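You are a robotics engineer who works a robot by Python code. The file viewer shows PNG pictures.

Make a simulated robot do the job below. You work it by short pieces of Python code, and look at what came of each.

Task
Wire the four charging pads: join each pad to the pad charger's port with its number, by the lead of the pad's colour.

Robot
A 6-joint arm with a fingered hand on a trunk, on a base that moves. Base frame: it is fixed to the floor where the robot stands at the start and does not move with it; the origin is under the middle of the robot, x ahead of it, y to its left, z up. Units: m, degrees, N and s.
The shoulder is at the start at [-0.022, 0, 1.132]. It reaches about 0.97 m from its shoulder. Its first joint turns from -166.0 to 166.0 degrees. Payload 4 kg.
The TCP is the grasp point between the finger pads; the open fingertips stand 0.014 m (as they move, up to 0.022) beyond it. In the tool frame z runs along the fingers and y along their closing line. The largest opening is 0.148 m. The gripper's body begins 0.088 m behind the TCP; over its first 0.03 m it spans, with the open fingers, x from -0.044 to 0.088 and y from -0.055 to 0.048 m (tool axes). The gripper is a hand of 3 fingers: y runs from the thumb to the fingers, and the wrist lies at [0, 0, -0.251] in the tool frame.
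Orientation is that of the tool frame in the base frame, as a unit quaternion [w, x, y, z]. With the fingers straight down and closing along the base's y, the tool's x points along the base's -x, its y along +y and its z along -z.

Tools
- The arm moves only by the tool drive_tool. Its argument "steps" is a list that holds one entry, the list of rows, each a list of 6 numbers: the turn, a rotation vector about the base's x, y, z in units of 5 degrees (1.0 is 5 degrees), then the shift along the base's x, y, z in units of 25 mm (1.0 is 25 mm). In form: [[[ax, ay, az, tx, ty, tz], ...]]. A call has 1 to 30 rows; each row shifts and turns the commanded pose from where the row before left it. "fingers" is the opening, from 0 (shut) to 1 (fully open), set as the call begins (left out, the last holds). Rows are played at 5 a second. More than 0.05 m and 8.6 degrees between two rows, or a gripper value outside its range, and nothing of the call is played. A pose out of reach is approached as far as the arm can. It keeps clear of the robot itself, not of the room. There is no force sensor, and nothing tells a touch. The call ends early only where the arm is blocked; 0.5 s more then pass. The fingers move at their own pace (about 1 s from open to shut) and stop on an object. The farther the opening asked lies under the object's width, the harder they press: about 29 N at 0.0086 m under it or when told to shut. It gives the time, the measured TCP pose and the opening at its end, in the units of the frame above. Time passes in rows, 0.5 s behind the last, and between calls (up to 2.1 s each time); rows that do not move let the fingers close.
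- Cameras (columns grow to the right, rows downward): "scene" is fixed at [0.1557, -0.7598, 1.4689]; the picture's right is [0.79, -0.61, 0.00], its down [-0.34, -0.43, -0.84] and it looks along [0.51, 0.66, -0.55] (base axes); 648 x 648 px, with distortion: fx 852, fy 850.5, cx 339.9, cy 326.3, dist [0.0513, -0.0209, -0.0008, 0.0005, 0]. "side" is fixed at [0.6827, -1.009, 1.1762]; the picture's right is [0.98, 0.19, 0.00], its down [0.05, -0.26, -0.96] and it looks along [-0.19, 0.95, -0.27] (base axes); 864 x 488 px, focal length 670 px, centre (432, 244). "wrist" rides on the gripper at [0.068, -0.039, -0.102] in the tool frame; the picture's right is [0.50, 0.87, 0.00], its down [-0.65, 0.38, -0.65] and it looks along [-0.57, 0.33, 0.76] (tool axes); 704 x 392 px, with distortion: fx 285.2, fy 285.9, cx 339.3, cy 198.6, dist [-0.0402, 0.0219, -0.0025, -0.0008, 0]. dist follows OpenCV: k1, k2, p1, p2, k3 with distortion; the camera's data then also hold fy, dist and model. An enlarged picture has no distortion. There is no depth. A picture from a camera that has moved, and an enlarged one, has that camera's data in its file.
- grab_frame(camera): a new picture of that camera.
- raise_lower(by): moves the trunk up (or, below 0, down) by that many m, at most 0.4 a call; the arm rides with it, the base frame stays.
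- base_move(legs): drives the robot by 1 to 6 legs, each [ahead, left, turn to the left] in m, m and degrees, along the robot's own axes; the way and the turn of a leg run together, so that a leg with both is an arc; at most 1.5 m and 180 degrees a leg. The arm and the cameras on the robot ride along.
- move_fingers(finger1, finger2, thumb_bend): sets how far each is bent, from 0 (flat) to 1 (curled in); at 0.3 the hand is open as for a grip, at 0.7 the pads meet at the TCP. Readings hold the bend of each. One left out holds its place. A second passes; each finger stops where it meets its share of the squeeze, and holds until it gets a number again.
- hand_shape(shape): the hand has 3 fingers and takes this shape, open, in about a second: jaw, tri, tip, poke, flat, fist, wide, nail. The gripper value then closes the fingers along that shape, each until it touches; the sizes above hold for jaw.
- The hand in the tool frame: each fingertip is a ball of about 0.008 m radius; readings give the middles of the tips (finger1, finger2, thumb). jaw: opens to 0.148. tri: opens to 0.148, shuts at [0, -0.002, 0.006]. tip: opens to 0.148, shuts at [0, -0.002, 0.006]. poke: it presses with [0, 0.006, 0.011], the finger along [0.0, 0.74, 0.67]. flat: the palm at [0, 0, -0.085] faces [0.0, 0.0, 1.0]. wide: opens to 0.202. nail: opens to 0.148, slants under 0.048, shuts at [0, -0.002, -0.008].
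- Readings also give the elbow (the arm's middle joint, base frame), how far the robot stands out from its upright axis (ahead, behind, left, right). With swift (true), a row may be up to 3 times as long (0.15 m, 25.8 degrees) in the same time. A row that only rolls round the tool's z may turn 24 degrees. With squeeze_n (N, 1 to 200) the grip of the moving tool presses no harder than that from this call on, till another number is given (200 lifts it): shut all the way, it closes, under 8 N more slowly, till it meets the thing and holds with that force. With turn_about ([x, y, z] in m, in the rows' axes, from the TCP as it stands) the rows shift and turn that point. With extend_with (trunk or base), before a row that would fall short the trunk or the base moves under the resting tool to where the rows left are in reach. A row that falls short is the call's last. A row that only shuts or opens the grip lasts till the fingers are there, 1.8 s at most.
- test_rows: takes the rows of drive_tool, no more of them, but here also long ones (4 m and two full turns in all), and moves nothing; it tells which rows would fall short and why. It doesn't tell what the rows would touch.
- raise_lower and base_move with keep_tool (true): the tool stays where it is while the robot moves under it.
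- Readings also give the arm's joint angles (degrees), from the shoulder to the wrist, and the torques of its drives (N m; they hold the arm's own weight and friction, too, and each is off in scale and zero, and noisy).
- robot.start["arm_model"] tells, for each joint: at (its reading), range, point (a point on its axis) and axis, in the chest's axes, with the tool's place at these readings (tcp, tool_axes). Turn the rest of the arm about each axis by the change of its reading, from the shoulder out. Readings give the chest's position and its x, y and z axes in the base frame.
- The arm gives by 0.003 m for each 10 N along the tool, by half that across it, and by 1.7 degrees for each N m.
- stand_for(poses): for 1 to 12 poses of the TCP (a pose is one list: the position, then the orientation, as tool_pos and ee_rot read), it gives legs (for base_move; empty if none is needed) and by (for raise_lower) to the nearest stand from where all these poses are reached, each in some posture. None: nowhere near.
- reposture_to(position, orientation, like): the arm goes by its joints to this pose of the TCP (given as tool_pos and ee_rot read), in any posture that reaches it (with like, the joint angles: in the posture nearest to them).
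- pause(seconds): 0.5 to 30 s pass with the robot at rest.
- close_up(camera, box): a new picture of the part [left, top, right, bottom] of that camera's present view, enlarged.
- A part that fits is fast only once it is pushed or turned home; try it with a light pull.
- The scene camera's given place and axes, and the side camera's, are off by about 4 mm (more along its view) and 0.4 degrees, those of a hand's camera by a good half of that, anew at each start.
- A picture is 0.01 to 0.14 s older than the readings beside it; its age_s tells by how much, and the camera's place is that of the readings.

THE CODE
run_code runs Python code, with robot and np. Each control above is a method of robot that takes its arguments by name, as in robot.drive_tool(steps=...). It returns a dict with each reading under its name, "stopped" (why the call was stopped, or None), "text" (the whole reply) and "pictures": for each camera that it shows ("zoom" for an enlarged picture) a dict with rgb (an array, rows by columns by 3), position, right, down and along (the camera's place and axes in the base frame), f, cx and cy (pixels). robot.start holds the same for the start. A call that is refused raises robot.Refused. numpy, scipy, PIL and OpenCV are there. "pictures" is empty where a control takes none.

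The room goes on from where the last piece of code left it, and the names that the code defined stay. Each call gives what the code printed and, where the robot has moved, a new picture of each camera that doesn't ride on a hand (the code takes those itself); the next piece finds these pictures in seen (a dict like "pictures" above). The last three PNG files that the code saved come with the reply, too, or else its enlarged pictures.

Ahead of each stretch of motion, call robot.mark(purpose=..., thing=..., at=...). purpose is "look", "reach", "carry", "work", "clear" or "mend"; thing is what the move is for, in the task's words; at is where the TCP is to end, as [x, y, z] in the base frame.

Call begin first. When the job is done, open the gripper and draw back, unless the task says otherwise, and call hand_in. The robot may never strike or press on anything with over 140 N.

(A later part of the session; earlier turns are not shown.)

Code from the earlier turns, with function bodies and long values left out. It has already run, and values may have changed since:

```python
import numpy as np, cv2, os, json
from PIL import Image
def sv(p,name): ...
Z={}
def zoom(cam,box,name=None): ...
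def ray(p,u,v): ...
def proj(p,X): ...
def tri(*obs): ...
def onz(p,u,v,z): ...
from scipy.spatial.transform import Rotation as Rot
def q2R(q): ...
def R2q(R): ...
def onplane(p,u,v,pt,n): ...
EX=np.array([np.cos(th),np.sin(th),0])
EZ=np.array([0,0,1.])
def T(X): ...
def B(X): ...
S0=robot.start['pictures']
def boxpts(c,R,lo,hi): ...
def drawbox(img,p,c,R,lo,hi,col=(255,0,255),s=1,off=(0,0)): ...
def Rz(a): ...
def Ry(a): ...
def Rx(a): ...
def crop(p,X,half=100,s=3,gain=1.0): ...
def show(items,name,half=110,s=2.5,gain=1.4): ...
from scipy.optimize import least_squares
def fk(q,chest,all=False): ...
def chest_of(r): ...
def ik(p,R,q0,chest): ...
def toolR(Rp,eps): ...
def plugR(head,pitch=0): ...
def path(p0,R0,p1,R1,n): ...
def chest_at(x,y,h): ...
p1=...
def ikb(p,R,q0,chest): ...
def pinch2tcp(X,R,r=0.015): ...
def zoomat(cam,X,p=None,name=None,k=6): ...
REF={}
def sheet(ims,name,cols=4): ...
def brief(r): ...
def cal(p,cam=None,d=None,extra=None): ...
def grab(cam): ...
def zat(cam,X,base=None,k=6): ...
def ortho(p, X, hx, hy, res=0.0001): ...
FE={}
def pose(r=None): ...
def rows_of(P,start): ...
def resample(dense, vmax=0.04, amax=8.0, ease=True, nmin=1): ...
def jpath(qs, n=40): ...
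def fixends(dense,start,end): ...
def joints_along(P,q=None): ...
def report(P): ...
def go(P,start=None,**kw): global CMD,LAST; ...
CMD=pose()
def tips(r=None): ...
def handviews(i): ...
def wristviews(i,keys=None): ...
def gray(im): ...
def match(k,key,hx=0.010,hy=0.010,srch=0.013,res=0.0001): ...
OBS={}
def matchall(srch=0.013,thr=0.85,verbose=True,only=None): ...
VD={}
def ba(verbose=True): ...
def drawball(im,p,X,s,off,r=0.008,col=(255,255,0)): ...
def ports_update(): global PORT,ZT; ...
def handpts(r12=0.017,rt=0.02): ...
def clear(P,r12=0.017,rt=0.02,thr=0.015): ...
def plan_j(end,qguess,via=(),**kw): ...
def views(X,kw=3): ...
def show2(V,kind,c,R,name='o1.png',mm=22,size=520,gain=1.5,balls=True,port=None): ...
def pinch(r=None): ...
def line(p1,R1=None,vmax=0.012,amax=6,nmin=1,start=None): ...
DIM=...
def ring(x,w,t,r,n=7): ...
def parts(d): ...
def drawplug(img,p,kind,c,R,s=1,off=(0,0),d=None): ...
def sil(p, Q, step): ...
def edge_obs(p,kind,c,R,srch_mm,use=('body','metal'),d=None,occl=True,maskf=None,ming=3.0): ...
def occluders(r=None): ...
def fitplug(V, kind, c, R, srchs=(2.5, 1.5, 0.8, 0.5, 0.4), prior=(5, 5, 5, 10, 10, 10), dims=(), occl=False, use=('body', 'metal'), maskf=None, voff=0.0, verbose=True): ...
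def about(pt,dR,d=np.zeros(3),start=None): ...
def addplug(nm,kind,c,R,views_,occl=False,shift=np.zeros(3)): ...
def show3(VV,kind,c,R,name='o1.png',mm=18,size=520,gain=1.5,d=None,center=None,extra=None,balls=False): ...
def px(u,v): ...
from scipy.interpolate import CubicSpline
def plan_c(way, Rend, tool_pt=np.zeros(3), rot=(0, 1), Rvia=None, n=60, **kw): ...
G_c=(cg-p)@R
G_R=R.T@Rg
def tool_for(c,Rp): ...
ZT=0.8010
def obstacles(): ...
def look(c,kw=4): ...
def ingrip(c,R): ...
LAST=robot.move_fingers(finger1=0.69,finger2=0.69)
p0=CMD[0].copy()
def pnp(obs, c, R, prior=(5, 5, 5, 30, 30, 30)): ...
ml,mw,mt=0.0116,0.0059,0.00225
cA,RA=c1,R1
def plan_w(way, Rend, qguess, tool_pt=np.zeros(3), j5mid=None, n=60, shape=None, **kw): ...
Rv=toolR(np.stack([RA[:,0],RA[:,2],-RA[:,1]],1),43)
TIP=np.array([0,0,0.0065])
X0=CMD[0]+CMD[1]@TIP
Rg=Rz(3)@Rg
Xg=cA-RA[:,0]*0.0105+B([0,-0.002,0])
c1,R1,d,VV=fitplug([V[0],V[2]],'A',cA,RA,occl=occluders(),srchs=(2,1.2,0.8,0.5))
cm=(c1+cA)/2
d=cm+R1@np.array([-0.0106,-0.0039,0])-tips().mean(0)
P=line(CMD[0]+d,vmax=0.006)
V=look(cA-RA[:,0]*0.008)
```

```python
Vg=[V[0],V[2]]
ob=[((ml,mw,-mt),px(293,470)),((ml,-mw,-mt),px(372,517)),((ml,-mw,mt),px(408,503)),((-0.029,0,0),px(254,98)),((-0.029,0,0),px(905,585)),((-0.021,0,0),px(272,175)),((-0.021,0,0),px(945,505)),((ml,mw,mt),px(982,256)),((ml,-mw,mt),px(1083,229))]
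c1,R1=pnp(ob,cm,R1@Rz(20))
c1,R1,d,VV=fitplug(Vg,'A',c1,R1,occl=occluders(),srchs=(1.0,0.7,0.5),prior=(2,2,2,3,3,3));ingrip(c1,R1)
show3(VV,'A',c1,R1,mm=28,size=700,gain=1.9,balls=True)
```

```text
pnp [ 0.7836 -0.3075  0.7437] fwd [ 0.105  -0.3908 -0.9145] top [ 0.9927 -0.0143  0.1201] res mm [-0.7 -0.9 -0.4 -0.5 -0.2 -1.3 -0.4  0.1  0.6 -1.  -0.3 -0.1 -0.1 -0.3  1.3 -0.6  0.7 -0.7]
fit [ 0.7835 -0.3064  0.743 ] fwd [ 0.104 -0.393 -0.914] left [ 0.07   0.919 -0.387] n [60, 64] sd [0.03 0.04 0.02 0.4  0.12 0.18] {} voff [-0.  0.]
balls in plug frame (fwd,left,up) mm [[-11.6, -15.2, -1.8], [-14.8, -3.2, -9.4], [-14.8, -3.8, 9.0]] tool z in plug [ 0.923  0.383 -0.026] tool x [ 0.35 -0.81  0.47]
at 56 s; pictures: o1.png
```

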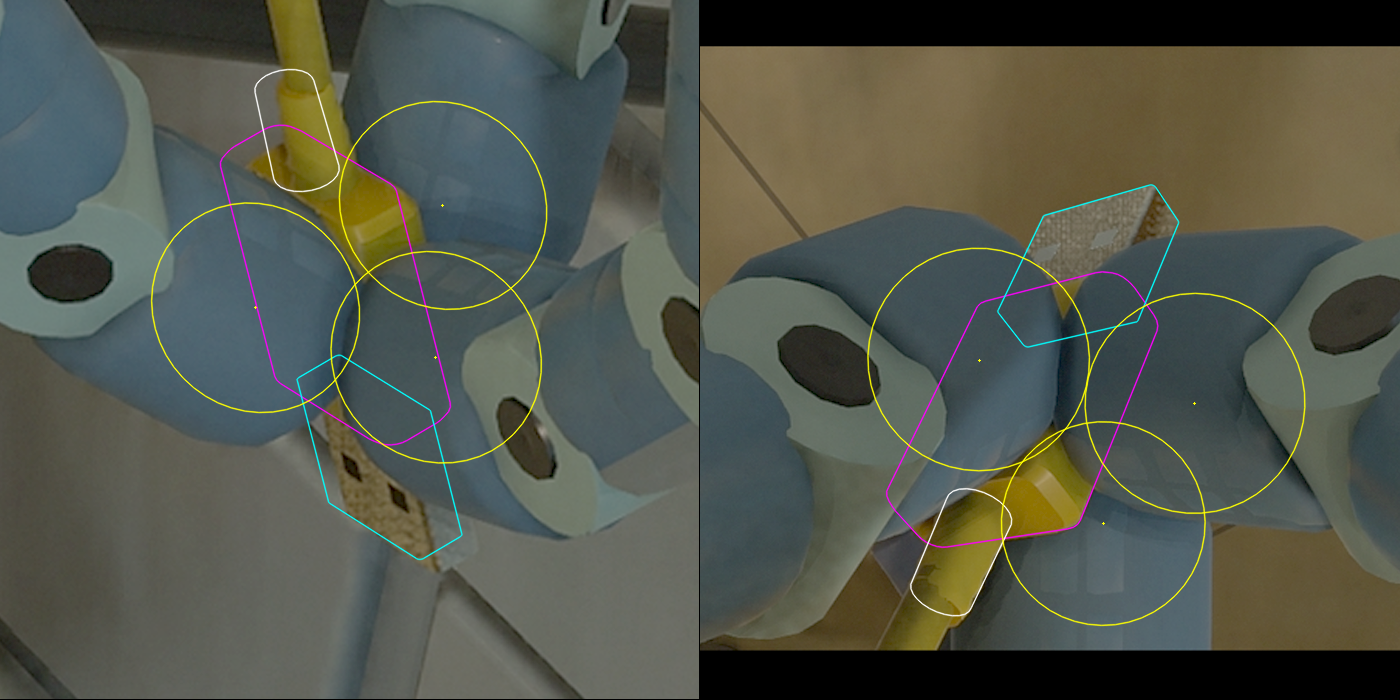

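```python
def setgrip(c,R):
    global G_c,G_R
    p,Rt=pose();G_c=(c-p)@Rt;G_R=Rt.T@R
def held():
    p,Rt=pose();return p+Rt@G_c,Rt@G_R
setgrip(c1+np.array([0,0,-0.0005]),R1)
RINS=plugR(0,90);Rt=RINS@G_R.T
P=plan_c([B([0.786,-0.306,0.80]),B([0.80,-0.265,0.855]),B([0.828,-0.17,0.872]),PORT['A4']+EZ*0.026],Rt,G_c,rot=(0.25,0.95),vmax=0.018)
report(P);clear(P,0.011,0.011,thr=0.012);clear([tool_for(PORT['A4']+EZ*0.0005,RINS)],0.011,0.011)
robot.mark(purpose='carry',thing='yellow lead, large plug, to charger port 4',at=[float(x) for x in tool_for(PORT['A4'],RINS)[0]])
go(P)
c,R=held();V=look(c+R[:,0]*0.008);show3(V,'A',c,R,mm=28,center=c+R[:,0]*0.008)
```

```text
[ 0.783 -0.309  0.77 ] z [ 0.09 -0.01 -1.  ] wrist [ 0.759 -0.306  1.02 ] [ 54  57  58  15  55 100   0]
[ 0.782 -0.311  0.787] z [ 0.09 -0.01 -1.  ] wrist [ 0.759 -0.308  1.037] [ 54  56  58  14  57 100   0]
[ 0.783 -0.311  0.805] z [ 0.09 -0.01 -1.  ] wrist [ 0.759 -0.308  1.055] [ 55  54  58  14  58 100   0]
[ 0.784 -0.308  0.822] z [ 0.09 -0.01 -1.  ] wrist [ 0.76  -0.305  1.072] [ 55  53  58  14  60 101   0]
[ 0.786 -0.302  0.838] z [ 0.09  0.01 -1.  ] wrist [ 0.764 -0.303  1.088] [ 54  52  57  14  62 101   0]
[ 0.79  -0.293  0.853] z [ 0.08  0.04 -1.  ] wrist [ 0.77  -0.303  1.103] [ 54  51  55  15  67 102   0]
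[ 0.794 -0.281  0.866] z [ 0.07  0.07 -0.99] wrist [ 0.777 -0.3    1.116] [ 54  51  53  15  71 102   0]
[ 0.799 -0.268  0.876] z [ 0.06  0.11 -0.99] wrist [ 0.784 -0.295  1.125] [ 53  51  51  16  74 103   0]
[ 0.804 -0.253  0.883] z [ 0.05  0.14 -0.99] wrist [ 0.792 -0.288  1.131] [ 52  51  51  17  76 104   0]
[ 0.81  -0.237  0.888] z [ 0.04  0.17 -0.98] wrist [ 0.8   -0.28   1.135] [ 51  51  50  18  78 105   0]
[ 0.815 -0.22   0.891] z [ 0.03  0.2  -0.98] wrist [ 0.807 -0.271  1.136] [ 50  50  50  18  80 106   0]
[ 0.82  -0.204  0.892] z [ 0.02  0.23 -0.97] wrist [ 0.815 -0.262  1.136] [ 49  50  50  19  81 107   0]
[ 0.825 -0.187  0.891] z [ 0.01  0.26 -0.96] wrist [ 0.822 -0.253  1.133] [ 48  50  50  20  83 107   0]
[ 0.83 -0.17  0.89] z [ 0.    0.3  -0.96] wrist [ 0.829 -0.244  1.13 ] [ 47  50  51  21  84 108   0]
[ 0.834 -0.153  0.888] z [-0.01  0.33 -0.94] wrist [ 0.836 -0.235  1.125] [ 46  50  51  22  85 109   0]
[ 0.837 -0.136  0.884] z [-0.02  0.36 -0.93] wrist [ 0.842 -0.227  1.118] [ 45  51  51  24  86 109   0]
[ 0.84  -0.119  0.881] z [-0.03  0.38 -0.92] wrist [ 0.846 -0.215  1.112] [ 44  50  53  24  85 110   0]
[ 0.841 -0.112  0.879] z [-0.03  0.38 -0.92] wrist [ 0.847 -0.208  1.111] [ 44  49  55  25  84 110   0]
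clear: {'table/f2prox': (5.0, 0), 'table/f2mid': (5.0, 0), 'table/thprox': (11.9, 0), 'table/thmid': (11.9, 0)}
clear: {'charger/f1mid': (10.9, 0), 'charger/f1tip': (0.6, 0), 'charger/f2tip': (7.3, 0), 'charger/thtip': (6.6, 0)}
t 60.3 T [ 0.8382 -0.1115  0.8794] err mm [-2.6  0.4  0.2] deg [-0.07  0.13 -0.41] w 0.0063 [0.71, 0.69, 0.68] [[0.0047, 0.0028, 0.0039], [-0.0088, 0.0044, 0.005], [0.0001, -0.0101, 0.0045]] [43.8, 49.0, 0.0, 55.0, 24.5, 84.3, 110.0]
at 60 s; pictures: scene, side, o1.png
```

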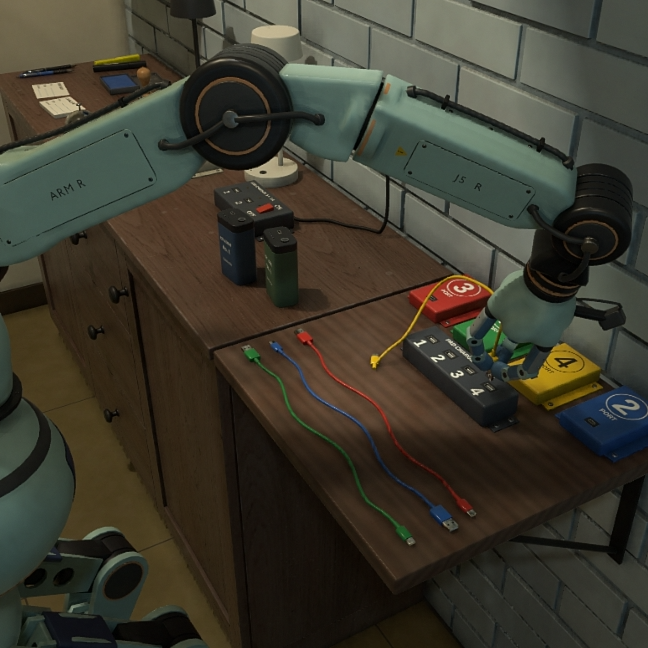

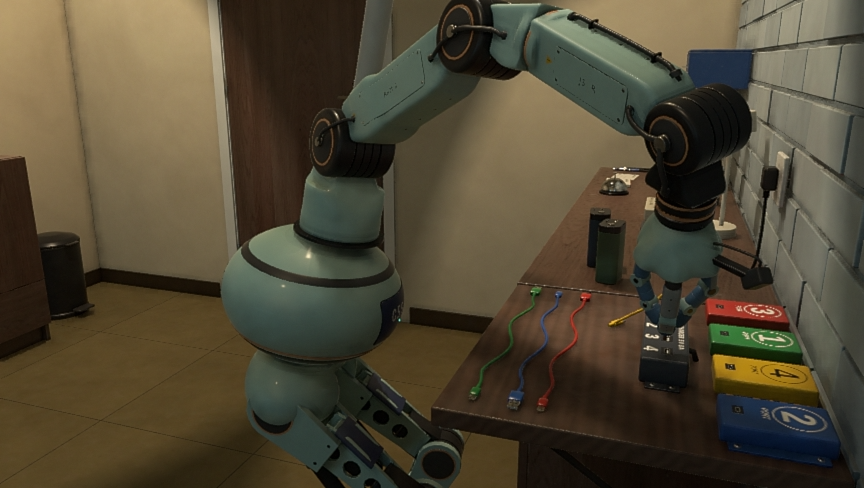

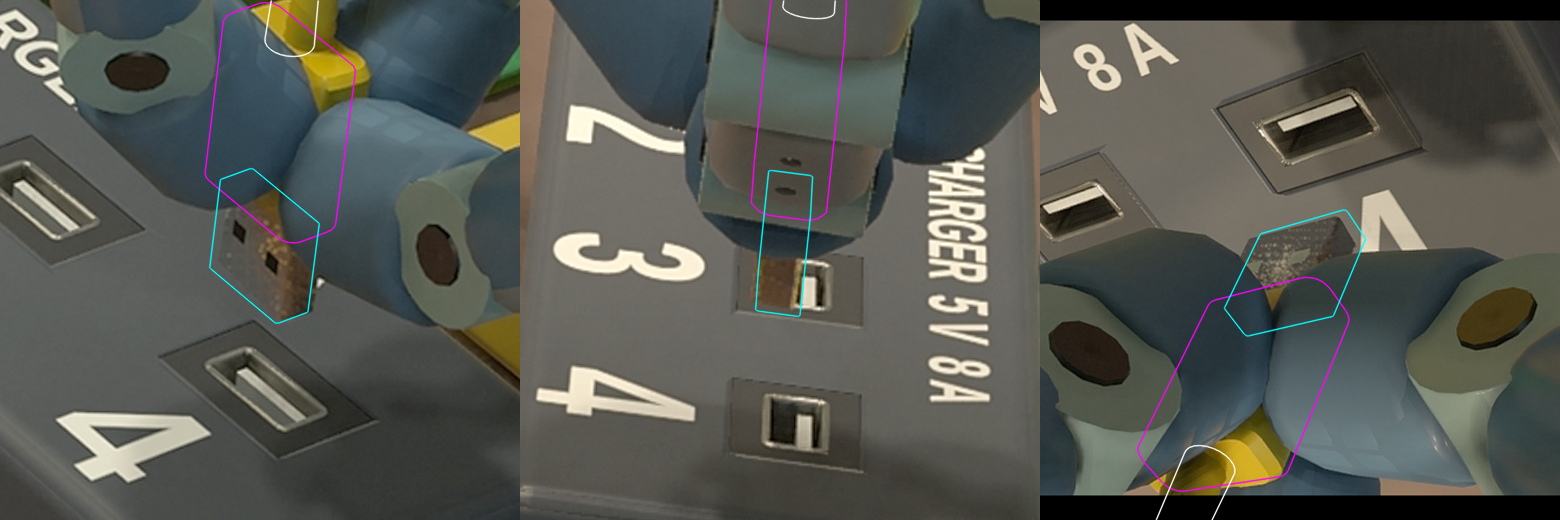

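```python
wb=wristviews(8)
matchall(srch=0.005,thr=0.9,only=[7,8]);print()
for key in [x for x in OBS if x[0]=='hY' and x[2]>=3]: OBS.pop(key)
ba(False);ZC,ZP=ports_update()
def portsheet(k,ps,name='o1.png',X=None,res=0.00005):
    X=PORT[k] if X is None else X;ims=[]
    for p in ps:
        im=ortho(p,X,0.007,0.011,res);im=np.ascontiguousarray((255*(im/255.)**0.6).astype(np.uint8));h,w=im.shape[:2]
        cv2.line(im,(w//2,0),(w//2,h),(255,0,255),1);cv2.line(im,(0,h//2),(w,h//2),(255,0,255),1)
        a,b=((0.0071,0.0034) if k[0]=='A' else (0.0052,0.0023))
        cv2.rectangle(im,(w//2-int(a/res),h//2-int(b/res)),(w//2+int(a/res),h//2+int(b/res)),(0,255,255),1);ims.append(im)
    sheet(ims,name,len(ims))
pw=zat('wrist',PORT['A4'],wb,k=5)
portsheet('A4',[cal(REF['A4','scene'],'scene'),cal(REF['A4','side'],'side'),cal(pw,extra=VD[8])])
print(ZC,ZP,{k:T(v) for k,v in PORT.items()},VD[8]*1000)
```

```text
('pCblue', 'wrist', 7) 0.99 [-0.   0.8]; ('nCblue', 'wrist', 7) 0.27 [4.4 3. ]; ('hY', 'wrist', 7) 0.22 [-1.  5.]; ('hB', 'wrist', 7) 0.66 [1.5 1.2]; ('d1', 'wrist', 8) -0.14 [-3.2 -5. ]; ('d2', 'wrist', 8) -0.03 [4.7 0.8]; ('d3', 'wrist', 8) -0.01 [-0.2  5. ]; ('d4', 'wrist', 8) 0.46 [2.  1.5]; ('pCred', 'wrist', 8) 0.99 [0.8 1.5]; ('nCred', 'wrist', 8) 1.0 [0.8 1.7]; ('pCgreen', 'wrist', 8) 1.0 [1.  1.8]; ('txt', 'wrist', 8) 0.99 [1.1 1.7]; ('hB', 'wrist', 8) 0.42 [-4.2  1.4]; ('hGA', 'wrist', 8) 0.5 [5.  0.9]; ('hRA', 'wrist', 8) 0.39 [-5.   4.3]; ('hBC', 'wrist', 8) 0.64 [-3.8  3.2]; 
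scene [-0.23  0.53  0.1 ] [-2.4 -4.2 -7. ]
side [ 0.08 -0.04 -0.13] [-1.4  1.7 -9.5]
wrist [ 0.15  0.01 -0.2 ] [-0.6 -1.   1.7]
0.8341248810162 0.8221593593160673 {'A1': array([0.8412, 0.0197, 0.8341]), 'A2': array([ 0.8415, -0.0201,  0.8341]), 'A3': array([ 0.8417, -0.0604,  0.8341]), 'A4': array([ 0.8413, -0.101 ,  0.8341]), 'Cred': array([0.9143, 0.1221, 0.8222]), 'Cgreen': array([0.9145, 0.0138, 0.8222]), 'Cyel': array([ 0.9139, -0.0941,  0.8222]), 'Cblue': array([ 0.9143, -0.2026,  0.8222])} [-0.4454 -0.0444  0.0818  0.7075  0.1574 -0.0713]
at 60 s; pictures: o1.png
```

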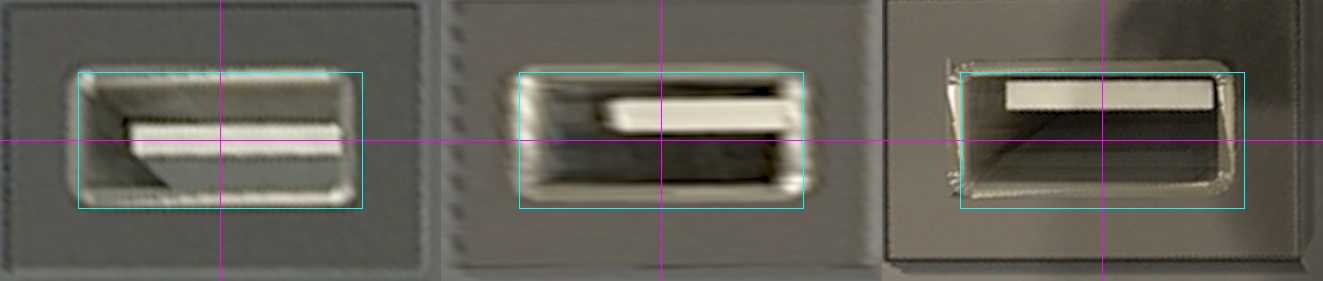

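```python
PX={'A4':PORT['A4']+B([0.0004,0.00055,-0.0002])}
def perr(k,c,R,Rins,kind):
    tip=c+R[:,0]*DIM[kind]['ml'];e=T(tip-PX[k])*1000;a=T(Rot.from_matrix(R@Rins.T).as_rotvec(degrees=True))
    print('tip minus port mm',np.round(e,2),'turn off deg',np.round(a,1));return e,a
c,R=held()
def wz(X,k=6,extra=None):
    p=zat('wrist',X,None,k=k)
    if extra is not None:
        q=cal(p,extra=extra);raw=dict(p['raw']);p=q;p['fixed']=True
    return p
_cal=cal
def cal(p,cam=None,d=None,extra=None):
    if p.get('fixed') and d is None and extra is None: return p
    return _cal(p,cam,d,extra)
V=[zat('scene',c),zat('side',c),wz(c+R[:,0]*0.002,4,VD[8])]
c1,R1,d,VV=fitplug(V,'A',c+B([0,0,-0.0]),R,occl=occluders(),srchs=(1.5,1.0,0.6,0.4),prior=(3,3,3,4,4,4));ingrip(c1,R1);perr('A4',c1,R1,RINS,'A')
show3(VV,'A',c1,R1,mm=20,center=c1-R1[:,0]*0.004,gain=1.9)
show3(VV,None,c1,R1,mm=10,center=c1+R1[:,0]*0.007,gain=1.9,name='o2.png')
```

```text
fit [ 0.8385 -0.1023  0.862 ] fwd [-0.017  0.024 -1.   ] left [0.04  0.999 0.024] n [71, 43, 62] sd [0.02 0.03 0.02 0.21 0.08 0.14] {} voff [ 0.  0. -0.  0.]
balls in plug frame (fwd,left,up) mm [[-12.0, -12.5, -0.5], [-15.0, -2.0, -8.6], [-15.0, -2.4, 8.4]] tool z in plug [ 0.933  0.359 -0.024] tool x [ 0.322 -0.803  0.501]
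tip minus port mm [-3.38 -1.61 16.52] turn off deg [ 1.4  1.  -2.3]
at 60 s; pictures: o1.png, o2.png
```

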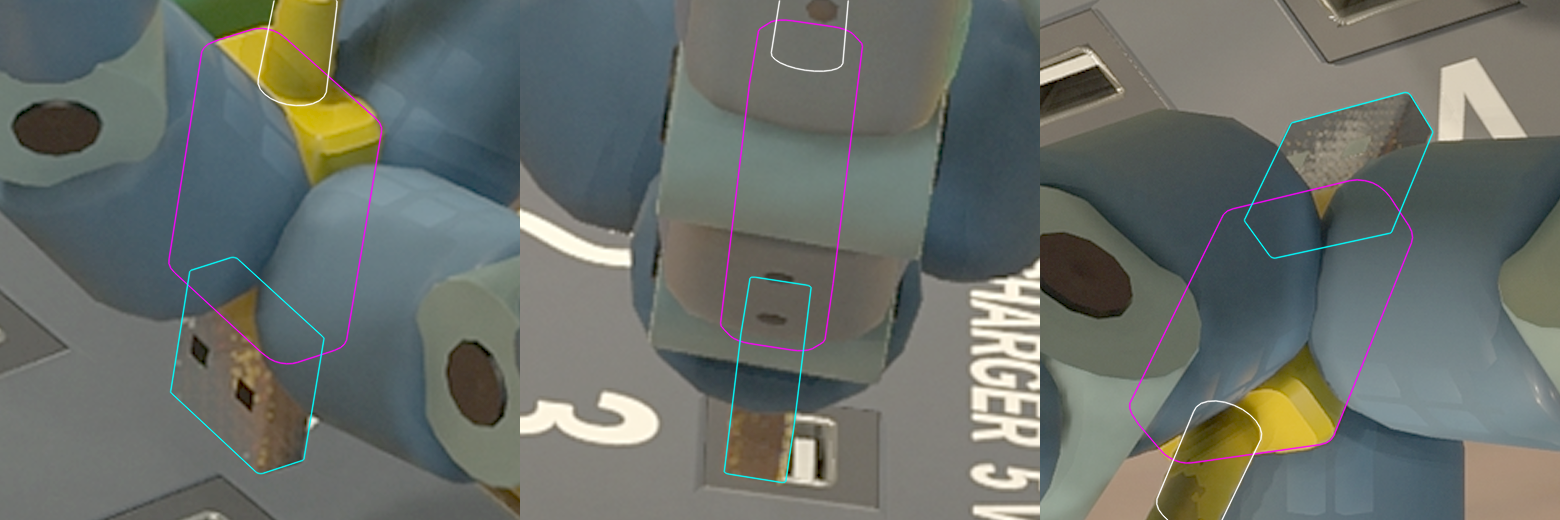

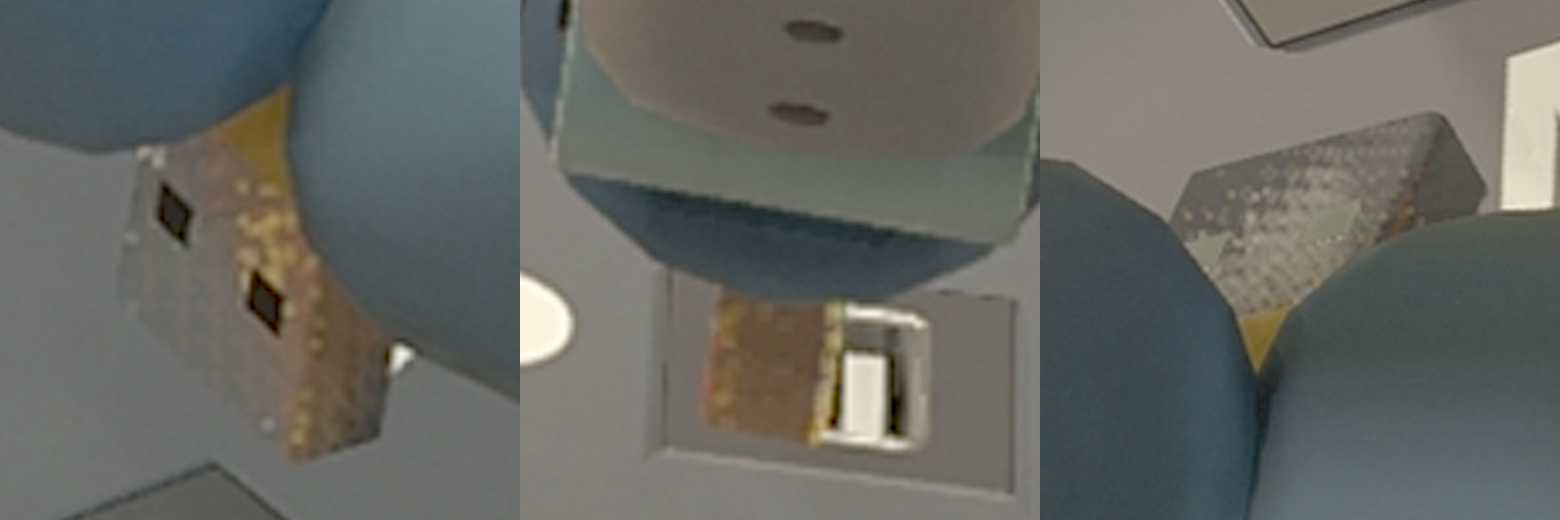

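```python
import matplotlib; matplotlib.use('Agg'); import matplotlib.pyplot as plt
def colmask(im,col):
    hsv=cv2.cvtColor(im,cv2.COLOR_RGB2HSV).astype(int);h,s,v=hsv[...,0],hsv[...,1],hsv[...,2]
    return {'y':(h>18)&(h<34)&(s>170)&(v>45),'r':((h<6)|(h>174))&(s>160)&(v>50),'b':(h>98)&(h<118)&(s>140)&(v>45),'g':(h>50)&(h<80)&(s>130)&(v>35)}[col]
p0=cal(S0['scene'],'scene');m=colmask(p0['rgb'],'y');vs,us=np.nonzero(m)
A=np.array([T(onz(p0,u,v,ZT+0.002)) for u,v in zip(us,vs)]);A=A[(A[:,0]<0.81)&(A[:,0]>0.74)&(np.abs(A[:,1])<0.3)]
p1=cal(Z['o2'],'scene');m=colmask(p1['rgb'],'y');m[:160,400:]=0;vs,us=np.nonzero(m)
Bq=np.array([T(onplane(p1,u,v,B([0.783,0,0]),EX)) for u,v in zip(us[::3],vs[::3])])
fig,ax=plt.subplots(2,1,figsize=(12,7))
ax[0].plot(A[:,1],A[:,0],'.',ms=2);ax[0].set_aspect('equal');ax[0].set_title('start, from above: ex over ey')
ax[1].plot(Bq[:,1],Bq[:,2],'.',ms=2);ax[1].set_aspect('equal');ax[1].axhline(ZT);ax[1].set_title('hanging: z over ey');ax[1].set_xlim(-0.34,0.1)
plt.savefig('o1.png');plt.close()
zoom('scene',[345,255,535,445],'o3')
```

```text
Traceback (most recent call last):
  File "code63", line 2, in <module>
    import matplotlib; matplotlib.use('Agg'); import matplotlib.pyplot as plt
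    ^^^^^^^^^^^^^^^^^
ModuleNotFoundError: No module named 'matplotlib'
at 60 s; pictures: none, as the robot has not moved
```

```python
def colmask(im,col):
    hsv=cv2.cvtColor(im,cv2.COLOR_RGB2HSV).astype(int);h,s,v=hsv[...,0],hsv[...,1],hsv[...,2]
    return {'y':(h>18)&(h<34)&(s>170)&(v>45),'r':((h<6)|(h>174))&(s>160)&(v>50),'b':(h>98)&(h<118)&(s>140)&(v>45),'g':(h>50)&(h<80)&(s>130)&(v>35)}[col]
p0=cal(S0['scene'],'scene');m=colmask(p0['rgb'],'y');vs,us=np.nonzero(m)
A=np.array([T(onz(p0,u,v,ZT+0.002)) for u,v in zip(us,vs)]);A=A[(A[:,0]<0.81)&(A[:,0]>0.74)&(np.abs(A[:,1])<0.3)]
p1=cal(Z['o2'],'scene');m=colmask(p1['rgb'],'y');m[:160,400:]=0;vs,us=np.nonzero(m)
Bq=np.array([T(onplane(p1,u,v,B([0.783,0,0]),EX)) for u,v in zip(us[::3],vs[::3])])
im=np.full((700,1400,3),255,np.uint8)
for x,y,_ in A: cv2.circle(im,(int((y+0.27)*3000),int(120-(x-0.785)*3000)),2,(200,0,0),-1)
cv2.line(im,(0,400),(1400,400),(0,0,0),1)
for _,y,z in Bq: cv2.circle(im,(int((y+0.35)*3000),int(400-(z-ZT)*3000)),2,(0,0,200),-1)
Image.fromarray(im).save('o1.png')
zoom('scene',[345,255,535,445],'o3')
```

```text
at 60 s; pictures: o1.png, zo3.png
```

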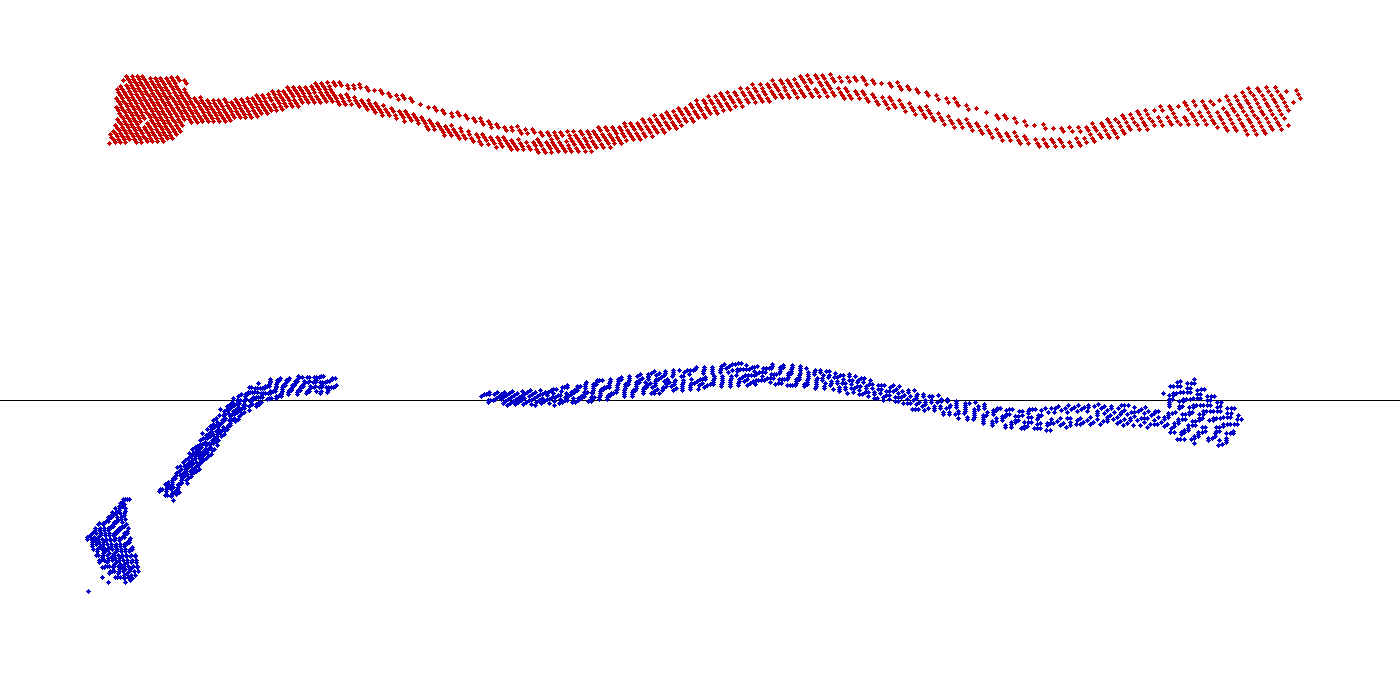

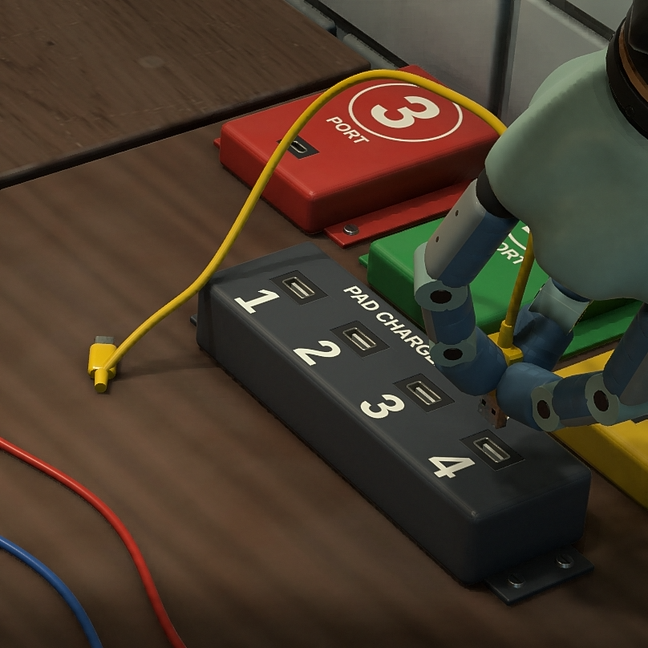

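```python
wb=grab('wrist');Xc=c1-R1[:,0]*0.055
Vc=[zat('scene',Xc,k=4),cal(wb,extra=VD[8])]
def axisline(im,p,s,off):
    for o,col in ((0,(255,0,255)),):
        uv=(proj(p,np.array([c1-R1[:,0]*t for t in np.arange(0.02,0.1001,0.01)]))-off+0.5)*s-0.5
        for u in uv: cv2.circle(im,(int(u[0]),int(u[1])),3,col,-1)
show3(Vc[:1],None,c1,R1,mm=55,center=Xc,size=700,extra=axisline)
im=np.ascontiguousarray(cv2.resize(wb['rgb'],None,fx=2,fy=2,interpolation=cv2.INTER_CUBIC));axisline(im,Vc[1],2,np.zeros(2));Image.fromarray((255*(im/255.)**0.7).astype(np.uint8)).save('o2.png')
# rest shape of the lead in the plug's frame, from the start pictures
p0=cal(Z['c'],'scene');m=colmask(p0['rgb'],'y');vs,us=np.nonzero(m)
A=np.array([T(onz(p0,u,v,ZT+0.002)) for u,v in zip(us,vs)])
for y in np.arange(-0.205,-0.10,0.008):
    s=A[np.abs(A[:,1]-y)<0.001]
    if len(s): print(round(y+0.2345,3),round((s[:,0].max()+s[:,0].min())/2-0.7875,4),end=' | ')
hb=zat('wrist',FE['hB'],wb,k=6);sheet([crop(hb,FE['hB'],100,2.5,1.8)[0],crop(V[2],c1+R1[:,0]*0.008,100,2.5,1.8)[0]],'o3.png',2)
```

```text
0.03 0.0009 | 0.038 0.0008 | 0.046 0.0016 | 0.054 0.0031 | 0.062 0.0051 | 0.07 0.0066 | 0.078 0.0063 | 0.086 0.0052 | 0.094 0.003 | 0.102 0.0008 | 0.11 -0.0019 | 0.118 -0.0043 | 0.126 -0.0065 | 0.134 -0.0083 |
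at 60 s; pictures: o1.png, o2.png, o3.png
```

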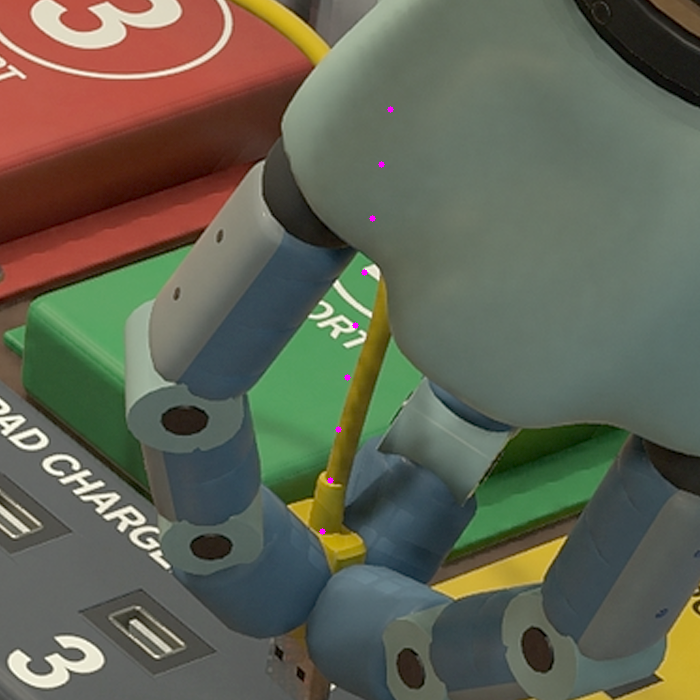

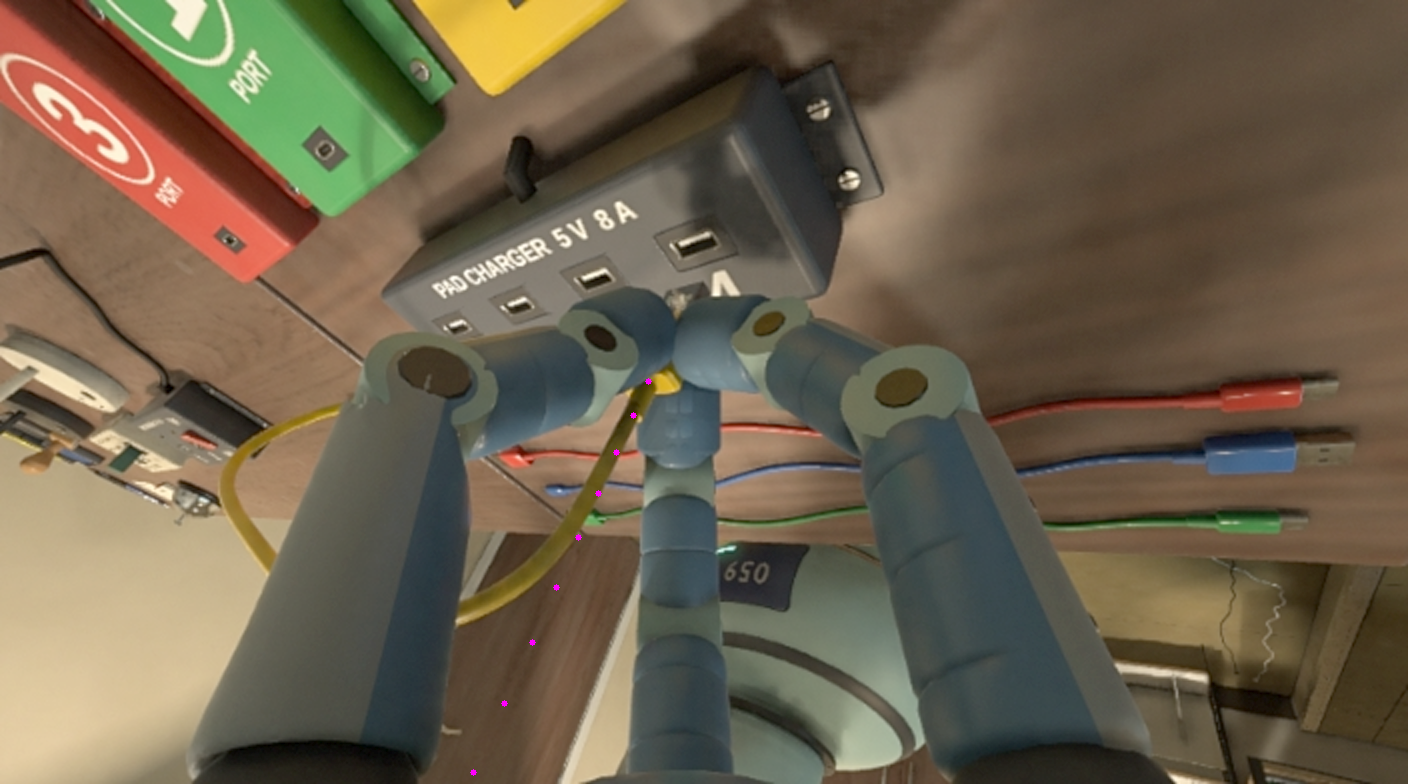

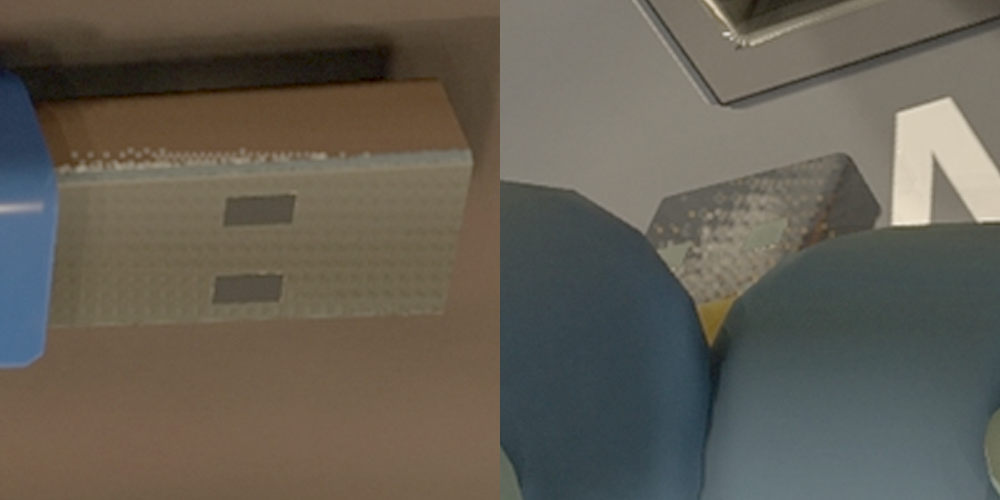

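```python
setgrip(c1,R1@Rx(180))     # the true top is the other face
def Rp_now(): return CMD[1]@G_R
Rt=RINS@G_R.T
Ra=Rz(-180)@Rt
dense=[];cs=CubicSpline([0,0.25,0.6,1],[CMD[0]+CMD[1]@G_c,B([0.832,-0.108,0.945]),B([0.815,-0.15,0.978]),B([0.815,-0.205,0.975])],bc_type='natural')
r0=Rot.from_matrix(CMD[1]@Ra.T).as_rotvec()
for s in np.linspace(0,1,80):
    a=np.clip((s-0.17)/0.83,0,1);R=Rz(180*a)@Rot.from_rotvec(r0*max(0,1-3*s)).as_matrix()@Ra;dense.append((cs(s)-R@G_c,R))
P=resample(dense,vmax=0.022,amax=8.4);report(P);clear(P,0.011,0.011,thr=0.03);print(len(P))
print(robot.test_rows(steps=[rows_of(P,CMD)[:30]])['text'])
```

```text
[ 0.84  -0.112  0.888] z [-0.03  0.38 -0.92] wrist [ 0.847 -0.208  1.12 ] [ 44  49  54  24  85 110   0]
[ 0.838 -0.112  0.909] z [-0.03  0.38 -0.93] wrist [ 0.845 -0.207  1.142] [ 44  47  54  24  87 110   0]
[ 0.836 -0.113  0.931] z [-0.03  0.37 -0.93] wrist [ 0.843 -0.206  1.163] [ 44  46  53  24  89 110   0]
[ 0.835 -0.114  0.947] z [-0.06  0.37 -0.93] wrist [ 0.849 -0.206  1.18 ] [ 44  46  49  22  93 107   0]
[ 0.835 -0.116  0.958] z [-0.11  0.35 -0.93] wrist [ 0.861 -0.204  1.191] [ 44  48  43  20  98 101   0]
[ 0.834 -0.118  0.966] z [-0.15  0.33 -0.93] wrist [ 0.873 -0.201  1.2  ] [ 43  51  37  18 103  95   0]
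[ 0.833 -0.12   0.974] z [-0.2   0.3  -0.93] wrist [ 0.883 -0.196  1.208] [ 42  53  30  16 108  88   0]
[ 0.832 -0.123  0.98 ] z [-0.24  0.27 -0.93] wrist [ 0.892 -0.191  1.214] [ 41  57  22  14 113  82   0]
[ 0.831 -0.126  0.985] z [-0.27  0.24 -0.93] wrist [ 0.9   -0.185  1.219] [ 41  61  12  11 119  75   2]
[ 0.83  -0.13   0.988] z [-0.3   0.19 -0.93] wrist [ 0.906 -0.179  1.222] [ 40  61  12   8 120  66   5]
[ 0.829 -0.134  0.991] z [-0.33  0.15 -0.93] wrist [ 0.911 -0.171  1.225] [ 39  60  12   5 120  58   6]
[ 0.827 -0.138  0.993] z [-0.35  0.1  -0.93] wrist [ 0.914 -0.163  1.227] [ 39  60  12   2 119  49   5]
[ 0.826 -0.142  0.994] z [-0.36  0.05 -0.93] wrist [ 0.916 -0.155  1.228] [ 38  60  12  -2 119  41   3]
[ 0.825 -0.146  0.995] z [-0.36 -0.   -0.93] wrist [ 0.915 -0.146  1.229] [ 37  60  12  -4 118  32   0]
[ 0.824 -0.15   0.996] z [-0.36 -0.05 -0.93] wrist [ 0.913 -0.137  1.23 ] [ 37  66  -2  -8 124  23   0]
[ 0.822 -0.155  0.996] z [-0.34 -0.1  -0.93] wrist [ 0.909 -0.129  1.23 ] [ 36  69  -9 -10 125  13   0]
[ 0.822 -0.159  0.996] z [-0.33 -0.15 -0.93] wrist [ 0.904 -0.121  1.23 ] [ 36  72 -15 -13 127   4   0]
[ 0.821 -0.163  0.996] z [-0.3  -0.2  -0.93] wrist [ 0.896 -0.114  1.23 ] [ 36  75 -21 -15 127  -5   0]
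[ 0.82  -0.167  0.996] z [-0.27 -0.24 -0.93] wrist [ 0.888 -0.107  1.23 ] [ 35  77 -26 -17 127 -14   0]
[ 0.819 -0.171  0.995] z [-0.23 -0.27 -0.93] wrist [ 0.878 -0.103  1.23 ] [ 35  79 -31 -18 127 -23   0]
[ 0.818 -0.176  0.995] z [-0.19 -0.3  -0.93] wrist [ 0.867 -0.099  1.229] [ 36  81 -35 -19 126 -32   0]
[ 0.818 -0.18   0.995] z [-0.15 -0.33 -0.93] wrist [ 0.855 -0.098  1.229] [ 36  83 -40 -18 126 -41   0]
[ 0.817 -0.185  0.994] z [-0.1  -0.35 -0.93] wrist [ 0.842 -0.098  1.228] [ 37  84 -44 -18 125 -49   0]
[ 0.816 -0.189  0.993] z [-0.05 -0.36 -0.93] wrist [ 0.828 -0.1    1.228] [ 37  86 -47 -16 124 -57   0]
[ 0.816 -0.194  0.993] z [ 0.   -0.36 -0.93] wrist [ 0.815 -0.104  1.227] [ 38  87 -50 -14 123 -65   0]
[ 0.815 -0.196  0.993] z [ 0.02 -0.36 -0.93] wrist [ 0.809 -0.106  1.227] [ 39  88 -51 -13 123 -68   0]
clear: {}
26
would fall short: row 10, 12 (row 10: joint 5 at its end (1 is at the shoulder); short by 0.007 m and 8.0 degrees; another posture of the arm reaches the last pose; with extend_with the robot looks for a place from which the rows are in reach)
fingertips at the last pose, as now bent (base frame): [[0.777, -0.308, 0.987], [0.784, -0.32, 0.991], [0.767, -0.317, 0.99]]
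at 60 s; pictures: scene, side
```

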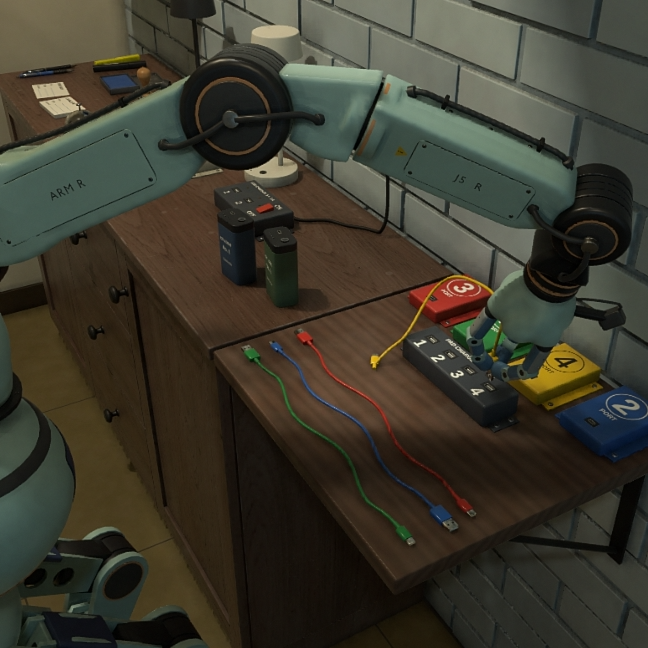

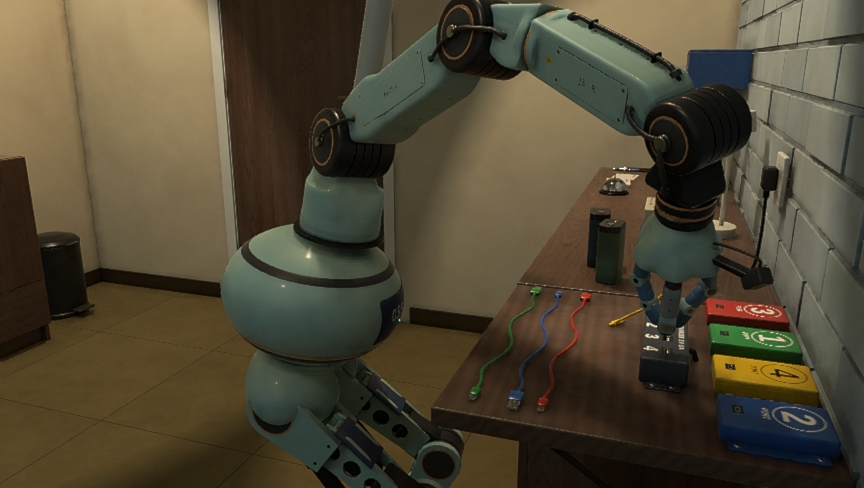

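```python
P=plan_w([B([0.832,-0.108,0.945]),B([0.815,-0.15,0.978]),B([0.815,-0.205,0.975])],Rt,[39,40,0,60,-13,60,-68],G_c,shape=lambda s:np.clip((s-0.2)/0.8,0,1)*np.ones(3),vmax=0.022,amax=8.4)
report(P);clear(P,0.011,0.011,thr=0.03)
tr=robot.test_rows(steps=[rows_of(P,CMD)[:30]])['text'];print(tr)
if tr.startswith('every'):
    go(P);wb=grab('wrist');sv(wb,'w.png')
```

```text
qe [ 39.  27.   0.  75. -13.  58. -54.]
[ 0.84  -0.111  0.888] z [-0.02  0.38 -0.93] wrist [ 0.845 -0.206  1.12 ] [ 44  48  55  25  84 110   0]
[ 0.839 -0.11   0.909] z [-0.    0.37 -0.93] wrist [ 0.84  -0.202  1.143] [ 44  46  57  25  84 110   0]
[ 0.837 -0.109  0.929] z [ 0.01  0.35 -0.94] wrist [ 0.835 -0.197  1.164] [ 44  43  58  24  84 108   0]
[ 0.836 -0.109  0.937] z [ 0.01  0.31 -0.95] wrist [ 0.834 -0.188  1.175] [ 44  41  59  23  83 101   0]
[ 0.836 -0.11   0.944] z [ 0.01  0.28 -0.96] wrist [ 0.833 -0.179  1.185] [43 40 60 21 82 94  0]
[ 0.835 -0.111  0.951] z [ 0.01  0.24 -0.97] wrist [ 0.832 -0.171  1.195] [43 38 62 19 81 86  0]
[ 0.834 -0.112  0.958] z [ 0.01  0.21 -0.98] wrist [ 0.831 -0.163  1.204] [42 37 63 18 79 79  0]
[ 0.832 -0.113  0.964] z [ 0.01  0.17 -0.99] wrist [ 0.829 -0.156  1.212] [42 35 64 16 78 72  0]
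[ 0.831 -0.116  0.97 ] z [ 0.02  0.13 -0.99] wrist [ 0.827 -0.15   1.219] [42 34 65 14 77 65  0]
[ 0.829 -0.119  0.976] z [ 0.02  0.1  -0.99] wrist [ 0.824 -0.144  1.226] [41 33 66 13 76 57  0]
[ 0.827 -0.122  0.981] z [ 0.02  0.06 -1.  ] wrist [ 0.822 -0.138  1.231] [41 32 67 11 75 50  0]
[ 0.825 -0.126  0.985] z [ 0.02  0.03 -1.  ] wrist [ 0.82  -0.133  1.236] [41 31 68  9 73 43  0]
[ 0.823 -0.13   0.989] z [ 0.02 -0.   -1.  ] wrist [ 0.817 -0.129  1.24 ] [41 30 69  8 72 36  0]
[ 0.821 -0.135  0.992] z [ 0.02 -0.04 -1.  ] wrist [ 0.815 -0.125  1.243] [40 29 70  6 71 28  0]
[ 0.819 -0.14   0.995] z [ 0.02 -0.07 -1.  ] wrist [ 0.813 -0.122  1.245] [40 28 70  4 70 21  0]
[ 0.817 -0.145  0.997] z [ 0.02 -0.1  -0.99] wrist [ 0.812 -0.119  1.246] [40 28 71  3 69 14  0]
[ 0.816 -0.15   0.998] z [ 0.02 -0.13 -0.99] wrist [ 0.811 -0.116  1.247] [40 27 72  1 68  6  0]
[ 0.815 -0.155  0.999] z [ 0.02 -0.16 -0.99] wrist [ 0.81  -0.114  1.246] [40 27 72 -1 66 -1  0]
[ 0.815 -0.16   0.999] z [ 0.02 -0.19 -0.98] wrist [ 0.809 -0.112  1.245] [40 27 73 -2 65 -8  0]
[ 0.814 -0.166  0.999] z [ 0.02 -0.22 -0.98] wrist [ 0.809 -0.11   1.243] [ 39  27  73  -4  64 -16   0]
[ 0.814 -0.171  0.998] z [ 0.02 -0.25 -0.97] wrist [ 0.809 -0.109  1.241] [ 39  27  74  -6  63 -23   0]
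[ 0.814 -0.177  0.997] z [ 0.02 -0.27 -0.96] wrist [ 0.809 -0.108  1.238] [ 39  27  74  -7  62 -30   0]
[ 0.815 -0.182  0.996] z [ 0.02 -0.3  -0.95] wrist [ 0.809 -0.107  1.235] [ 39  27  75  -9  61 -37   0]
[ 0.815 -0.188  0.995] z [ 0.02 -0.33 -0.95] wrist [ 0.809 -0.107  1.232] [ 39  27  75 -11  60 -44   0]
[ 0.815 -0.194  0.993] z [ 0.02 -0.35 -0.94] wrist [ 0.809 -0.106  1.228] [ 39  27  75 -12  58 -51   0]
[ 0.815 -0.196  0.993] z [ 0.02 -0.36 -0.93] wrist [ 0.809 -0.106  1.227] [ 39  27  75 -13  58 -54   0]
clear: {}
every row is in reach
fingertips at the last pose, as now bent (base frame): [[0.777, -0.308, 0.987], [0.784, -0.32, 0.991], [0.767, -0.317, 0.99]]
t 65.9 T [ 0.8134 -0.1967  0.9929] err mm [-1.9 -0.5  0.3] deg [ 0.21 -0.23 -0.19] w 0.0072 [0.72, 0.69, 0.68] [[0.0044, 0.0013, 0.002], [-0.0079, 0.0052, 0.0041], [0.0001, -0.0101, 0.0045]] [39.1, 26.9, 0.0, 75.6, -12.5, 57.9, -54.3]
at 66 s; pictures: scene, side, w.png
```

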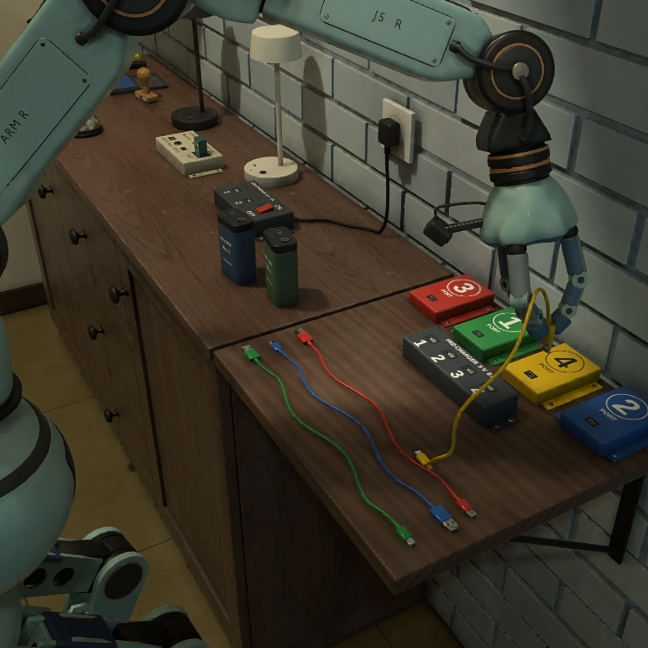

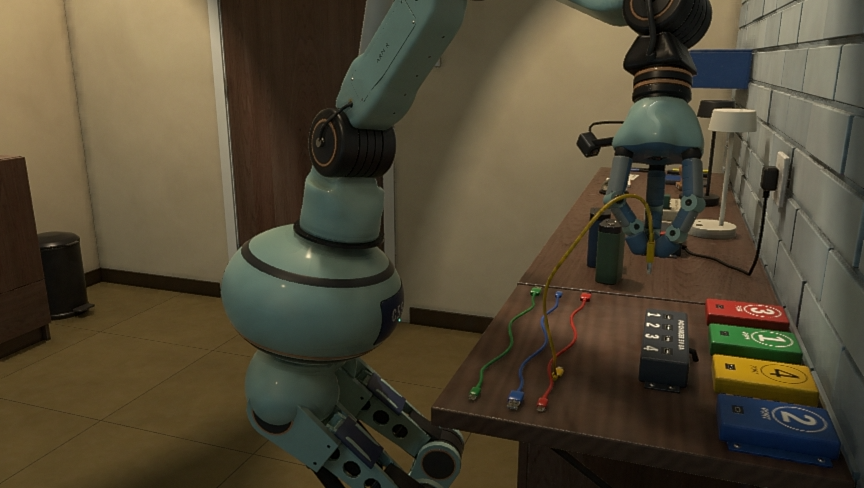

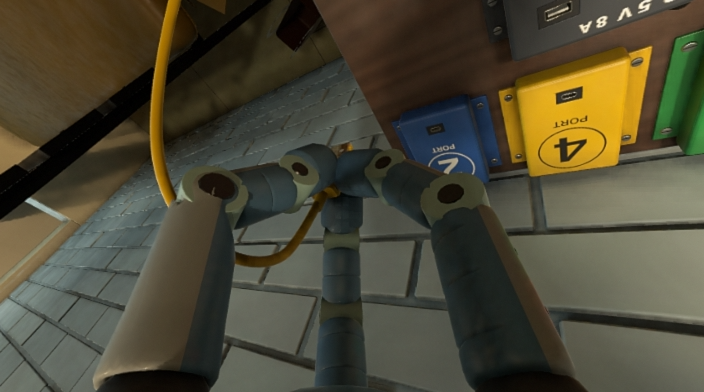

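```python
c,R=held()
V=[zat('scene',c),zat('side',c),zat('wrist',c-R[:,0]*0.008,wb,k=4)]
c1,R1,d,VV=fitplug(V[:2],'A',c,R,occl=occluders(),srchs=(3,2,1.0,0.6,0.4),prior=(3,3,3,8,8,8));ingrip(c1,R1);perr('A4',c1,R1,RINS,'A')
show3(V,'A',c1,R1,mm=24,center=c1-R1[:,0]*0.006,gain=1.9,balls=True)
Xc,e=tri((cal(S0['scene'],'scene'),425,459),(cal(S0['side'],'side'),558,372));print(T(Xc),e)
Vc=[zat('scene',Xc),zat('side',Xc)];show3(Vc,None,Xc,R1,mm=35,center=Xc,name='o2.png',size=640)
```

```text
fit [ 0.8137 -0.2068  0.9756] fwd [ 0.017 -0.045 -0.999] left [-0.02   0.999 -0.045] n [128, 161] sd [0.03 0.03 0.03 0.28 0.05 0.12] {} voff [-0.  0.]
balls in plug frame (fwd,left,up) mm [[-14.4, 13.0, -0.8], [-15.3, 3.9, 8.6], [-14.9, 3.3, -8.6]] tool z in plug [ 0.95  -0.314  0.004] tool x [ 0.276  0.829 -0.486]
tip minus port mm [ -27.78 -106.92  130.09] turn off deg [-2.6 -1.   1.2]
[ 0.7174 -0.1435  0.805 ] [7.166029221614988e-05, 7.166029221603989e-05]
at 66 s; pictures: o1.png, o2.png
```

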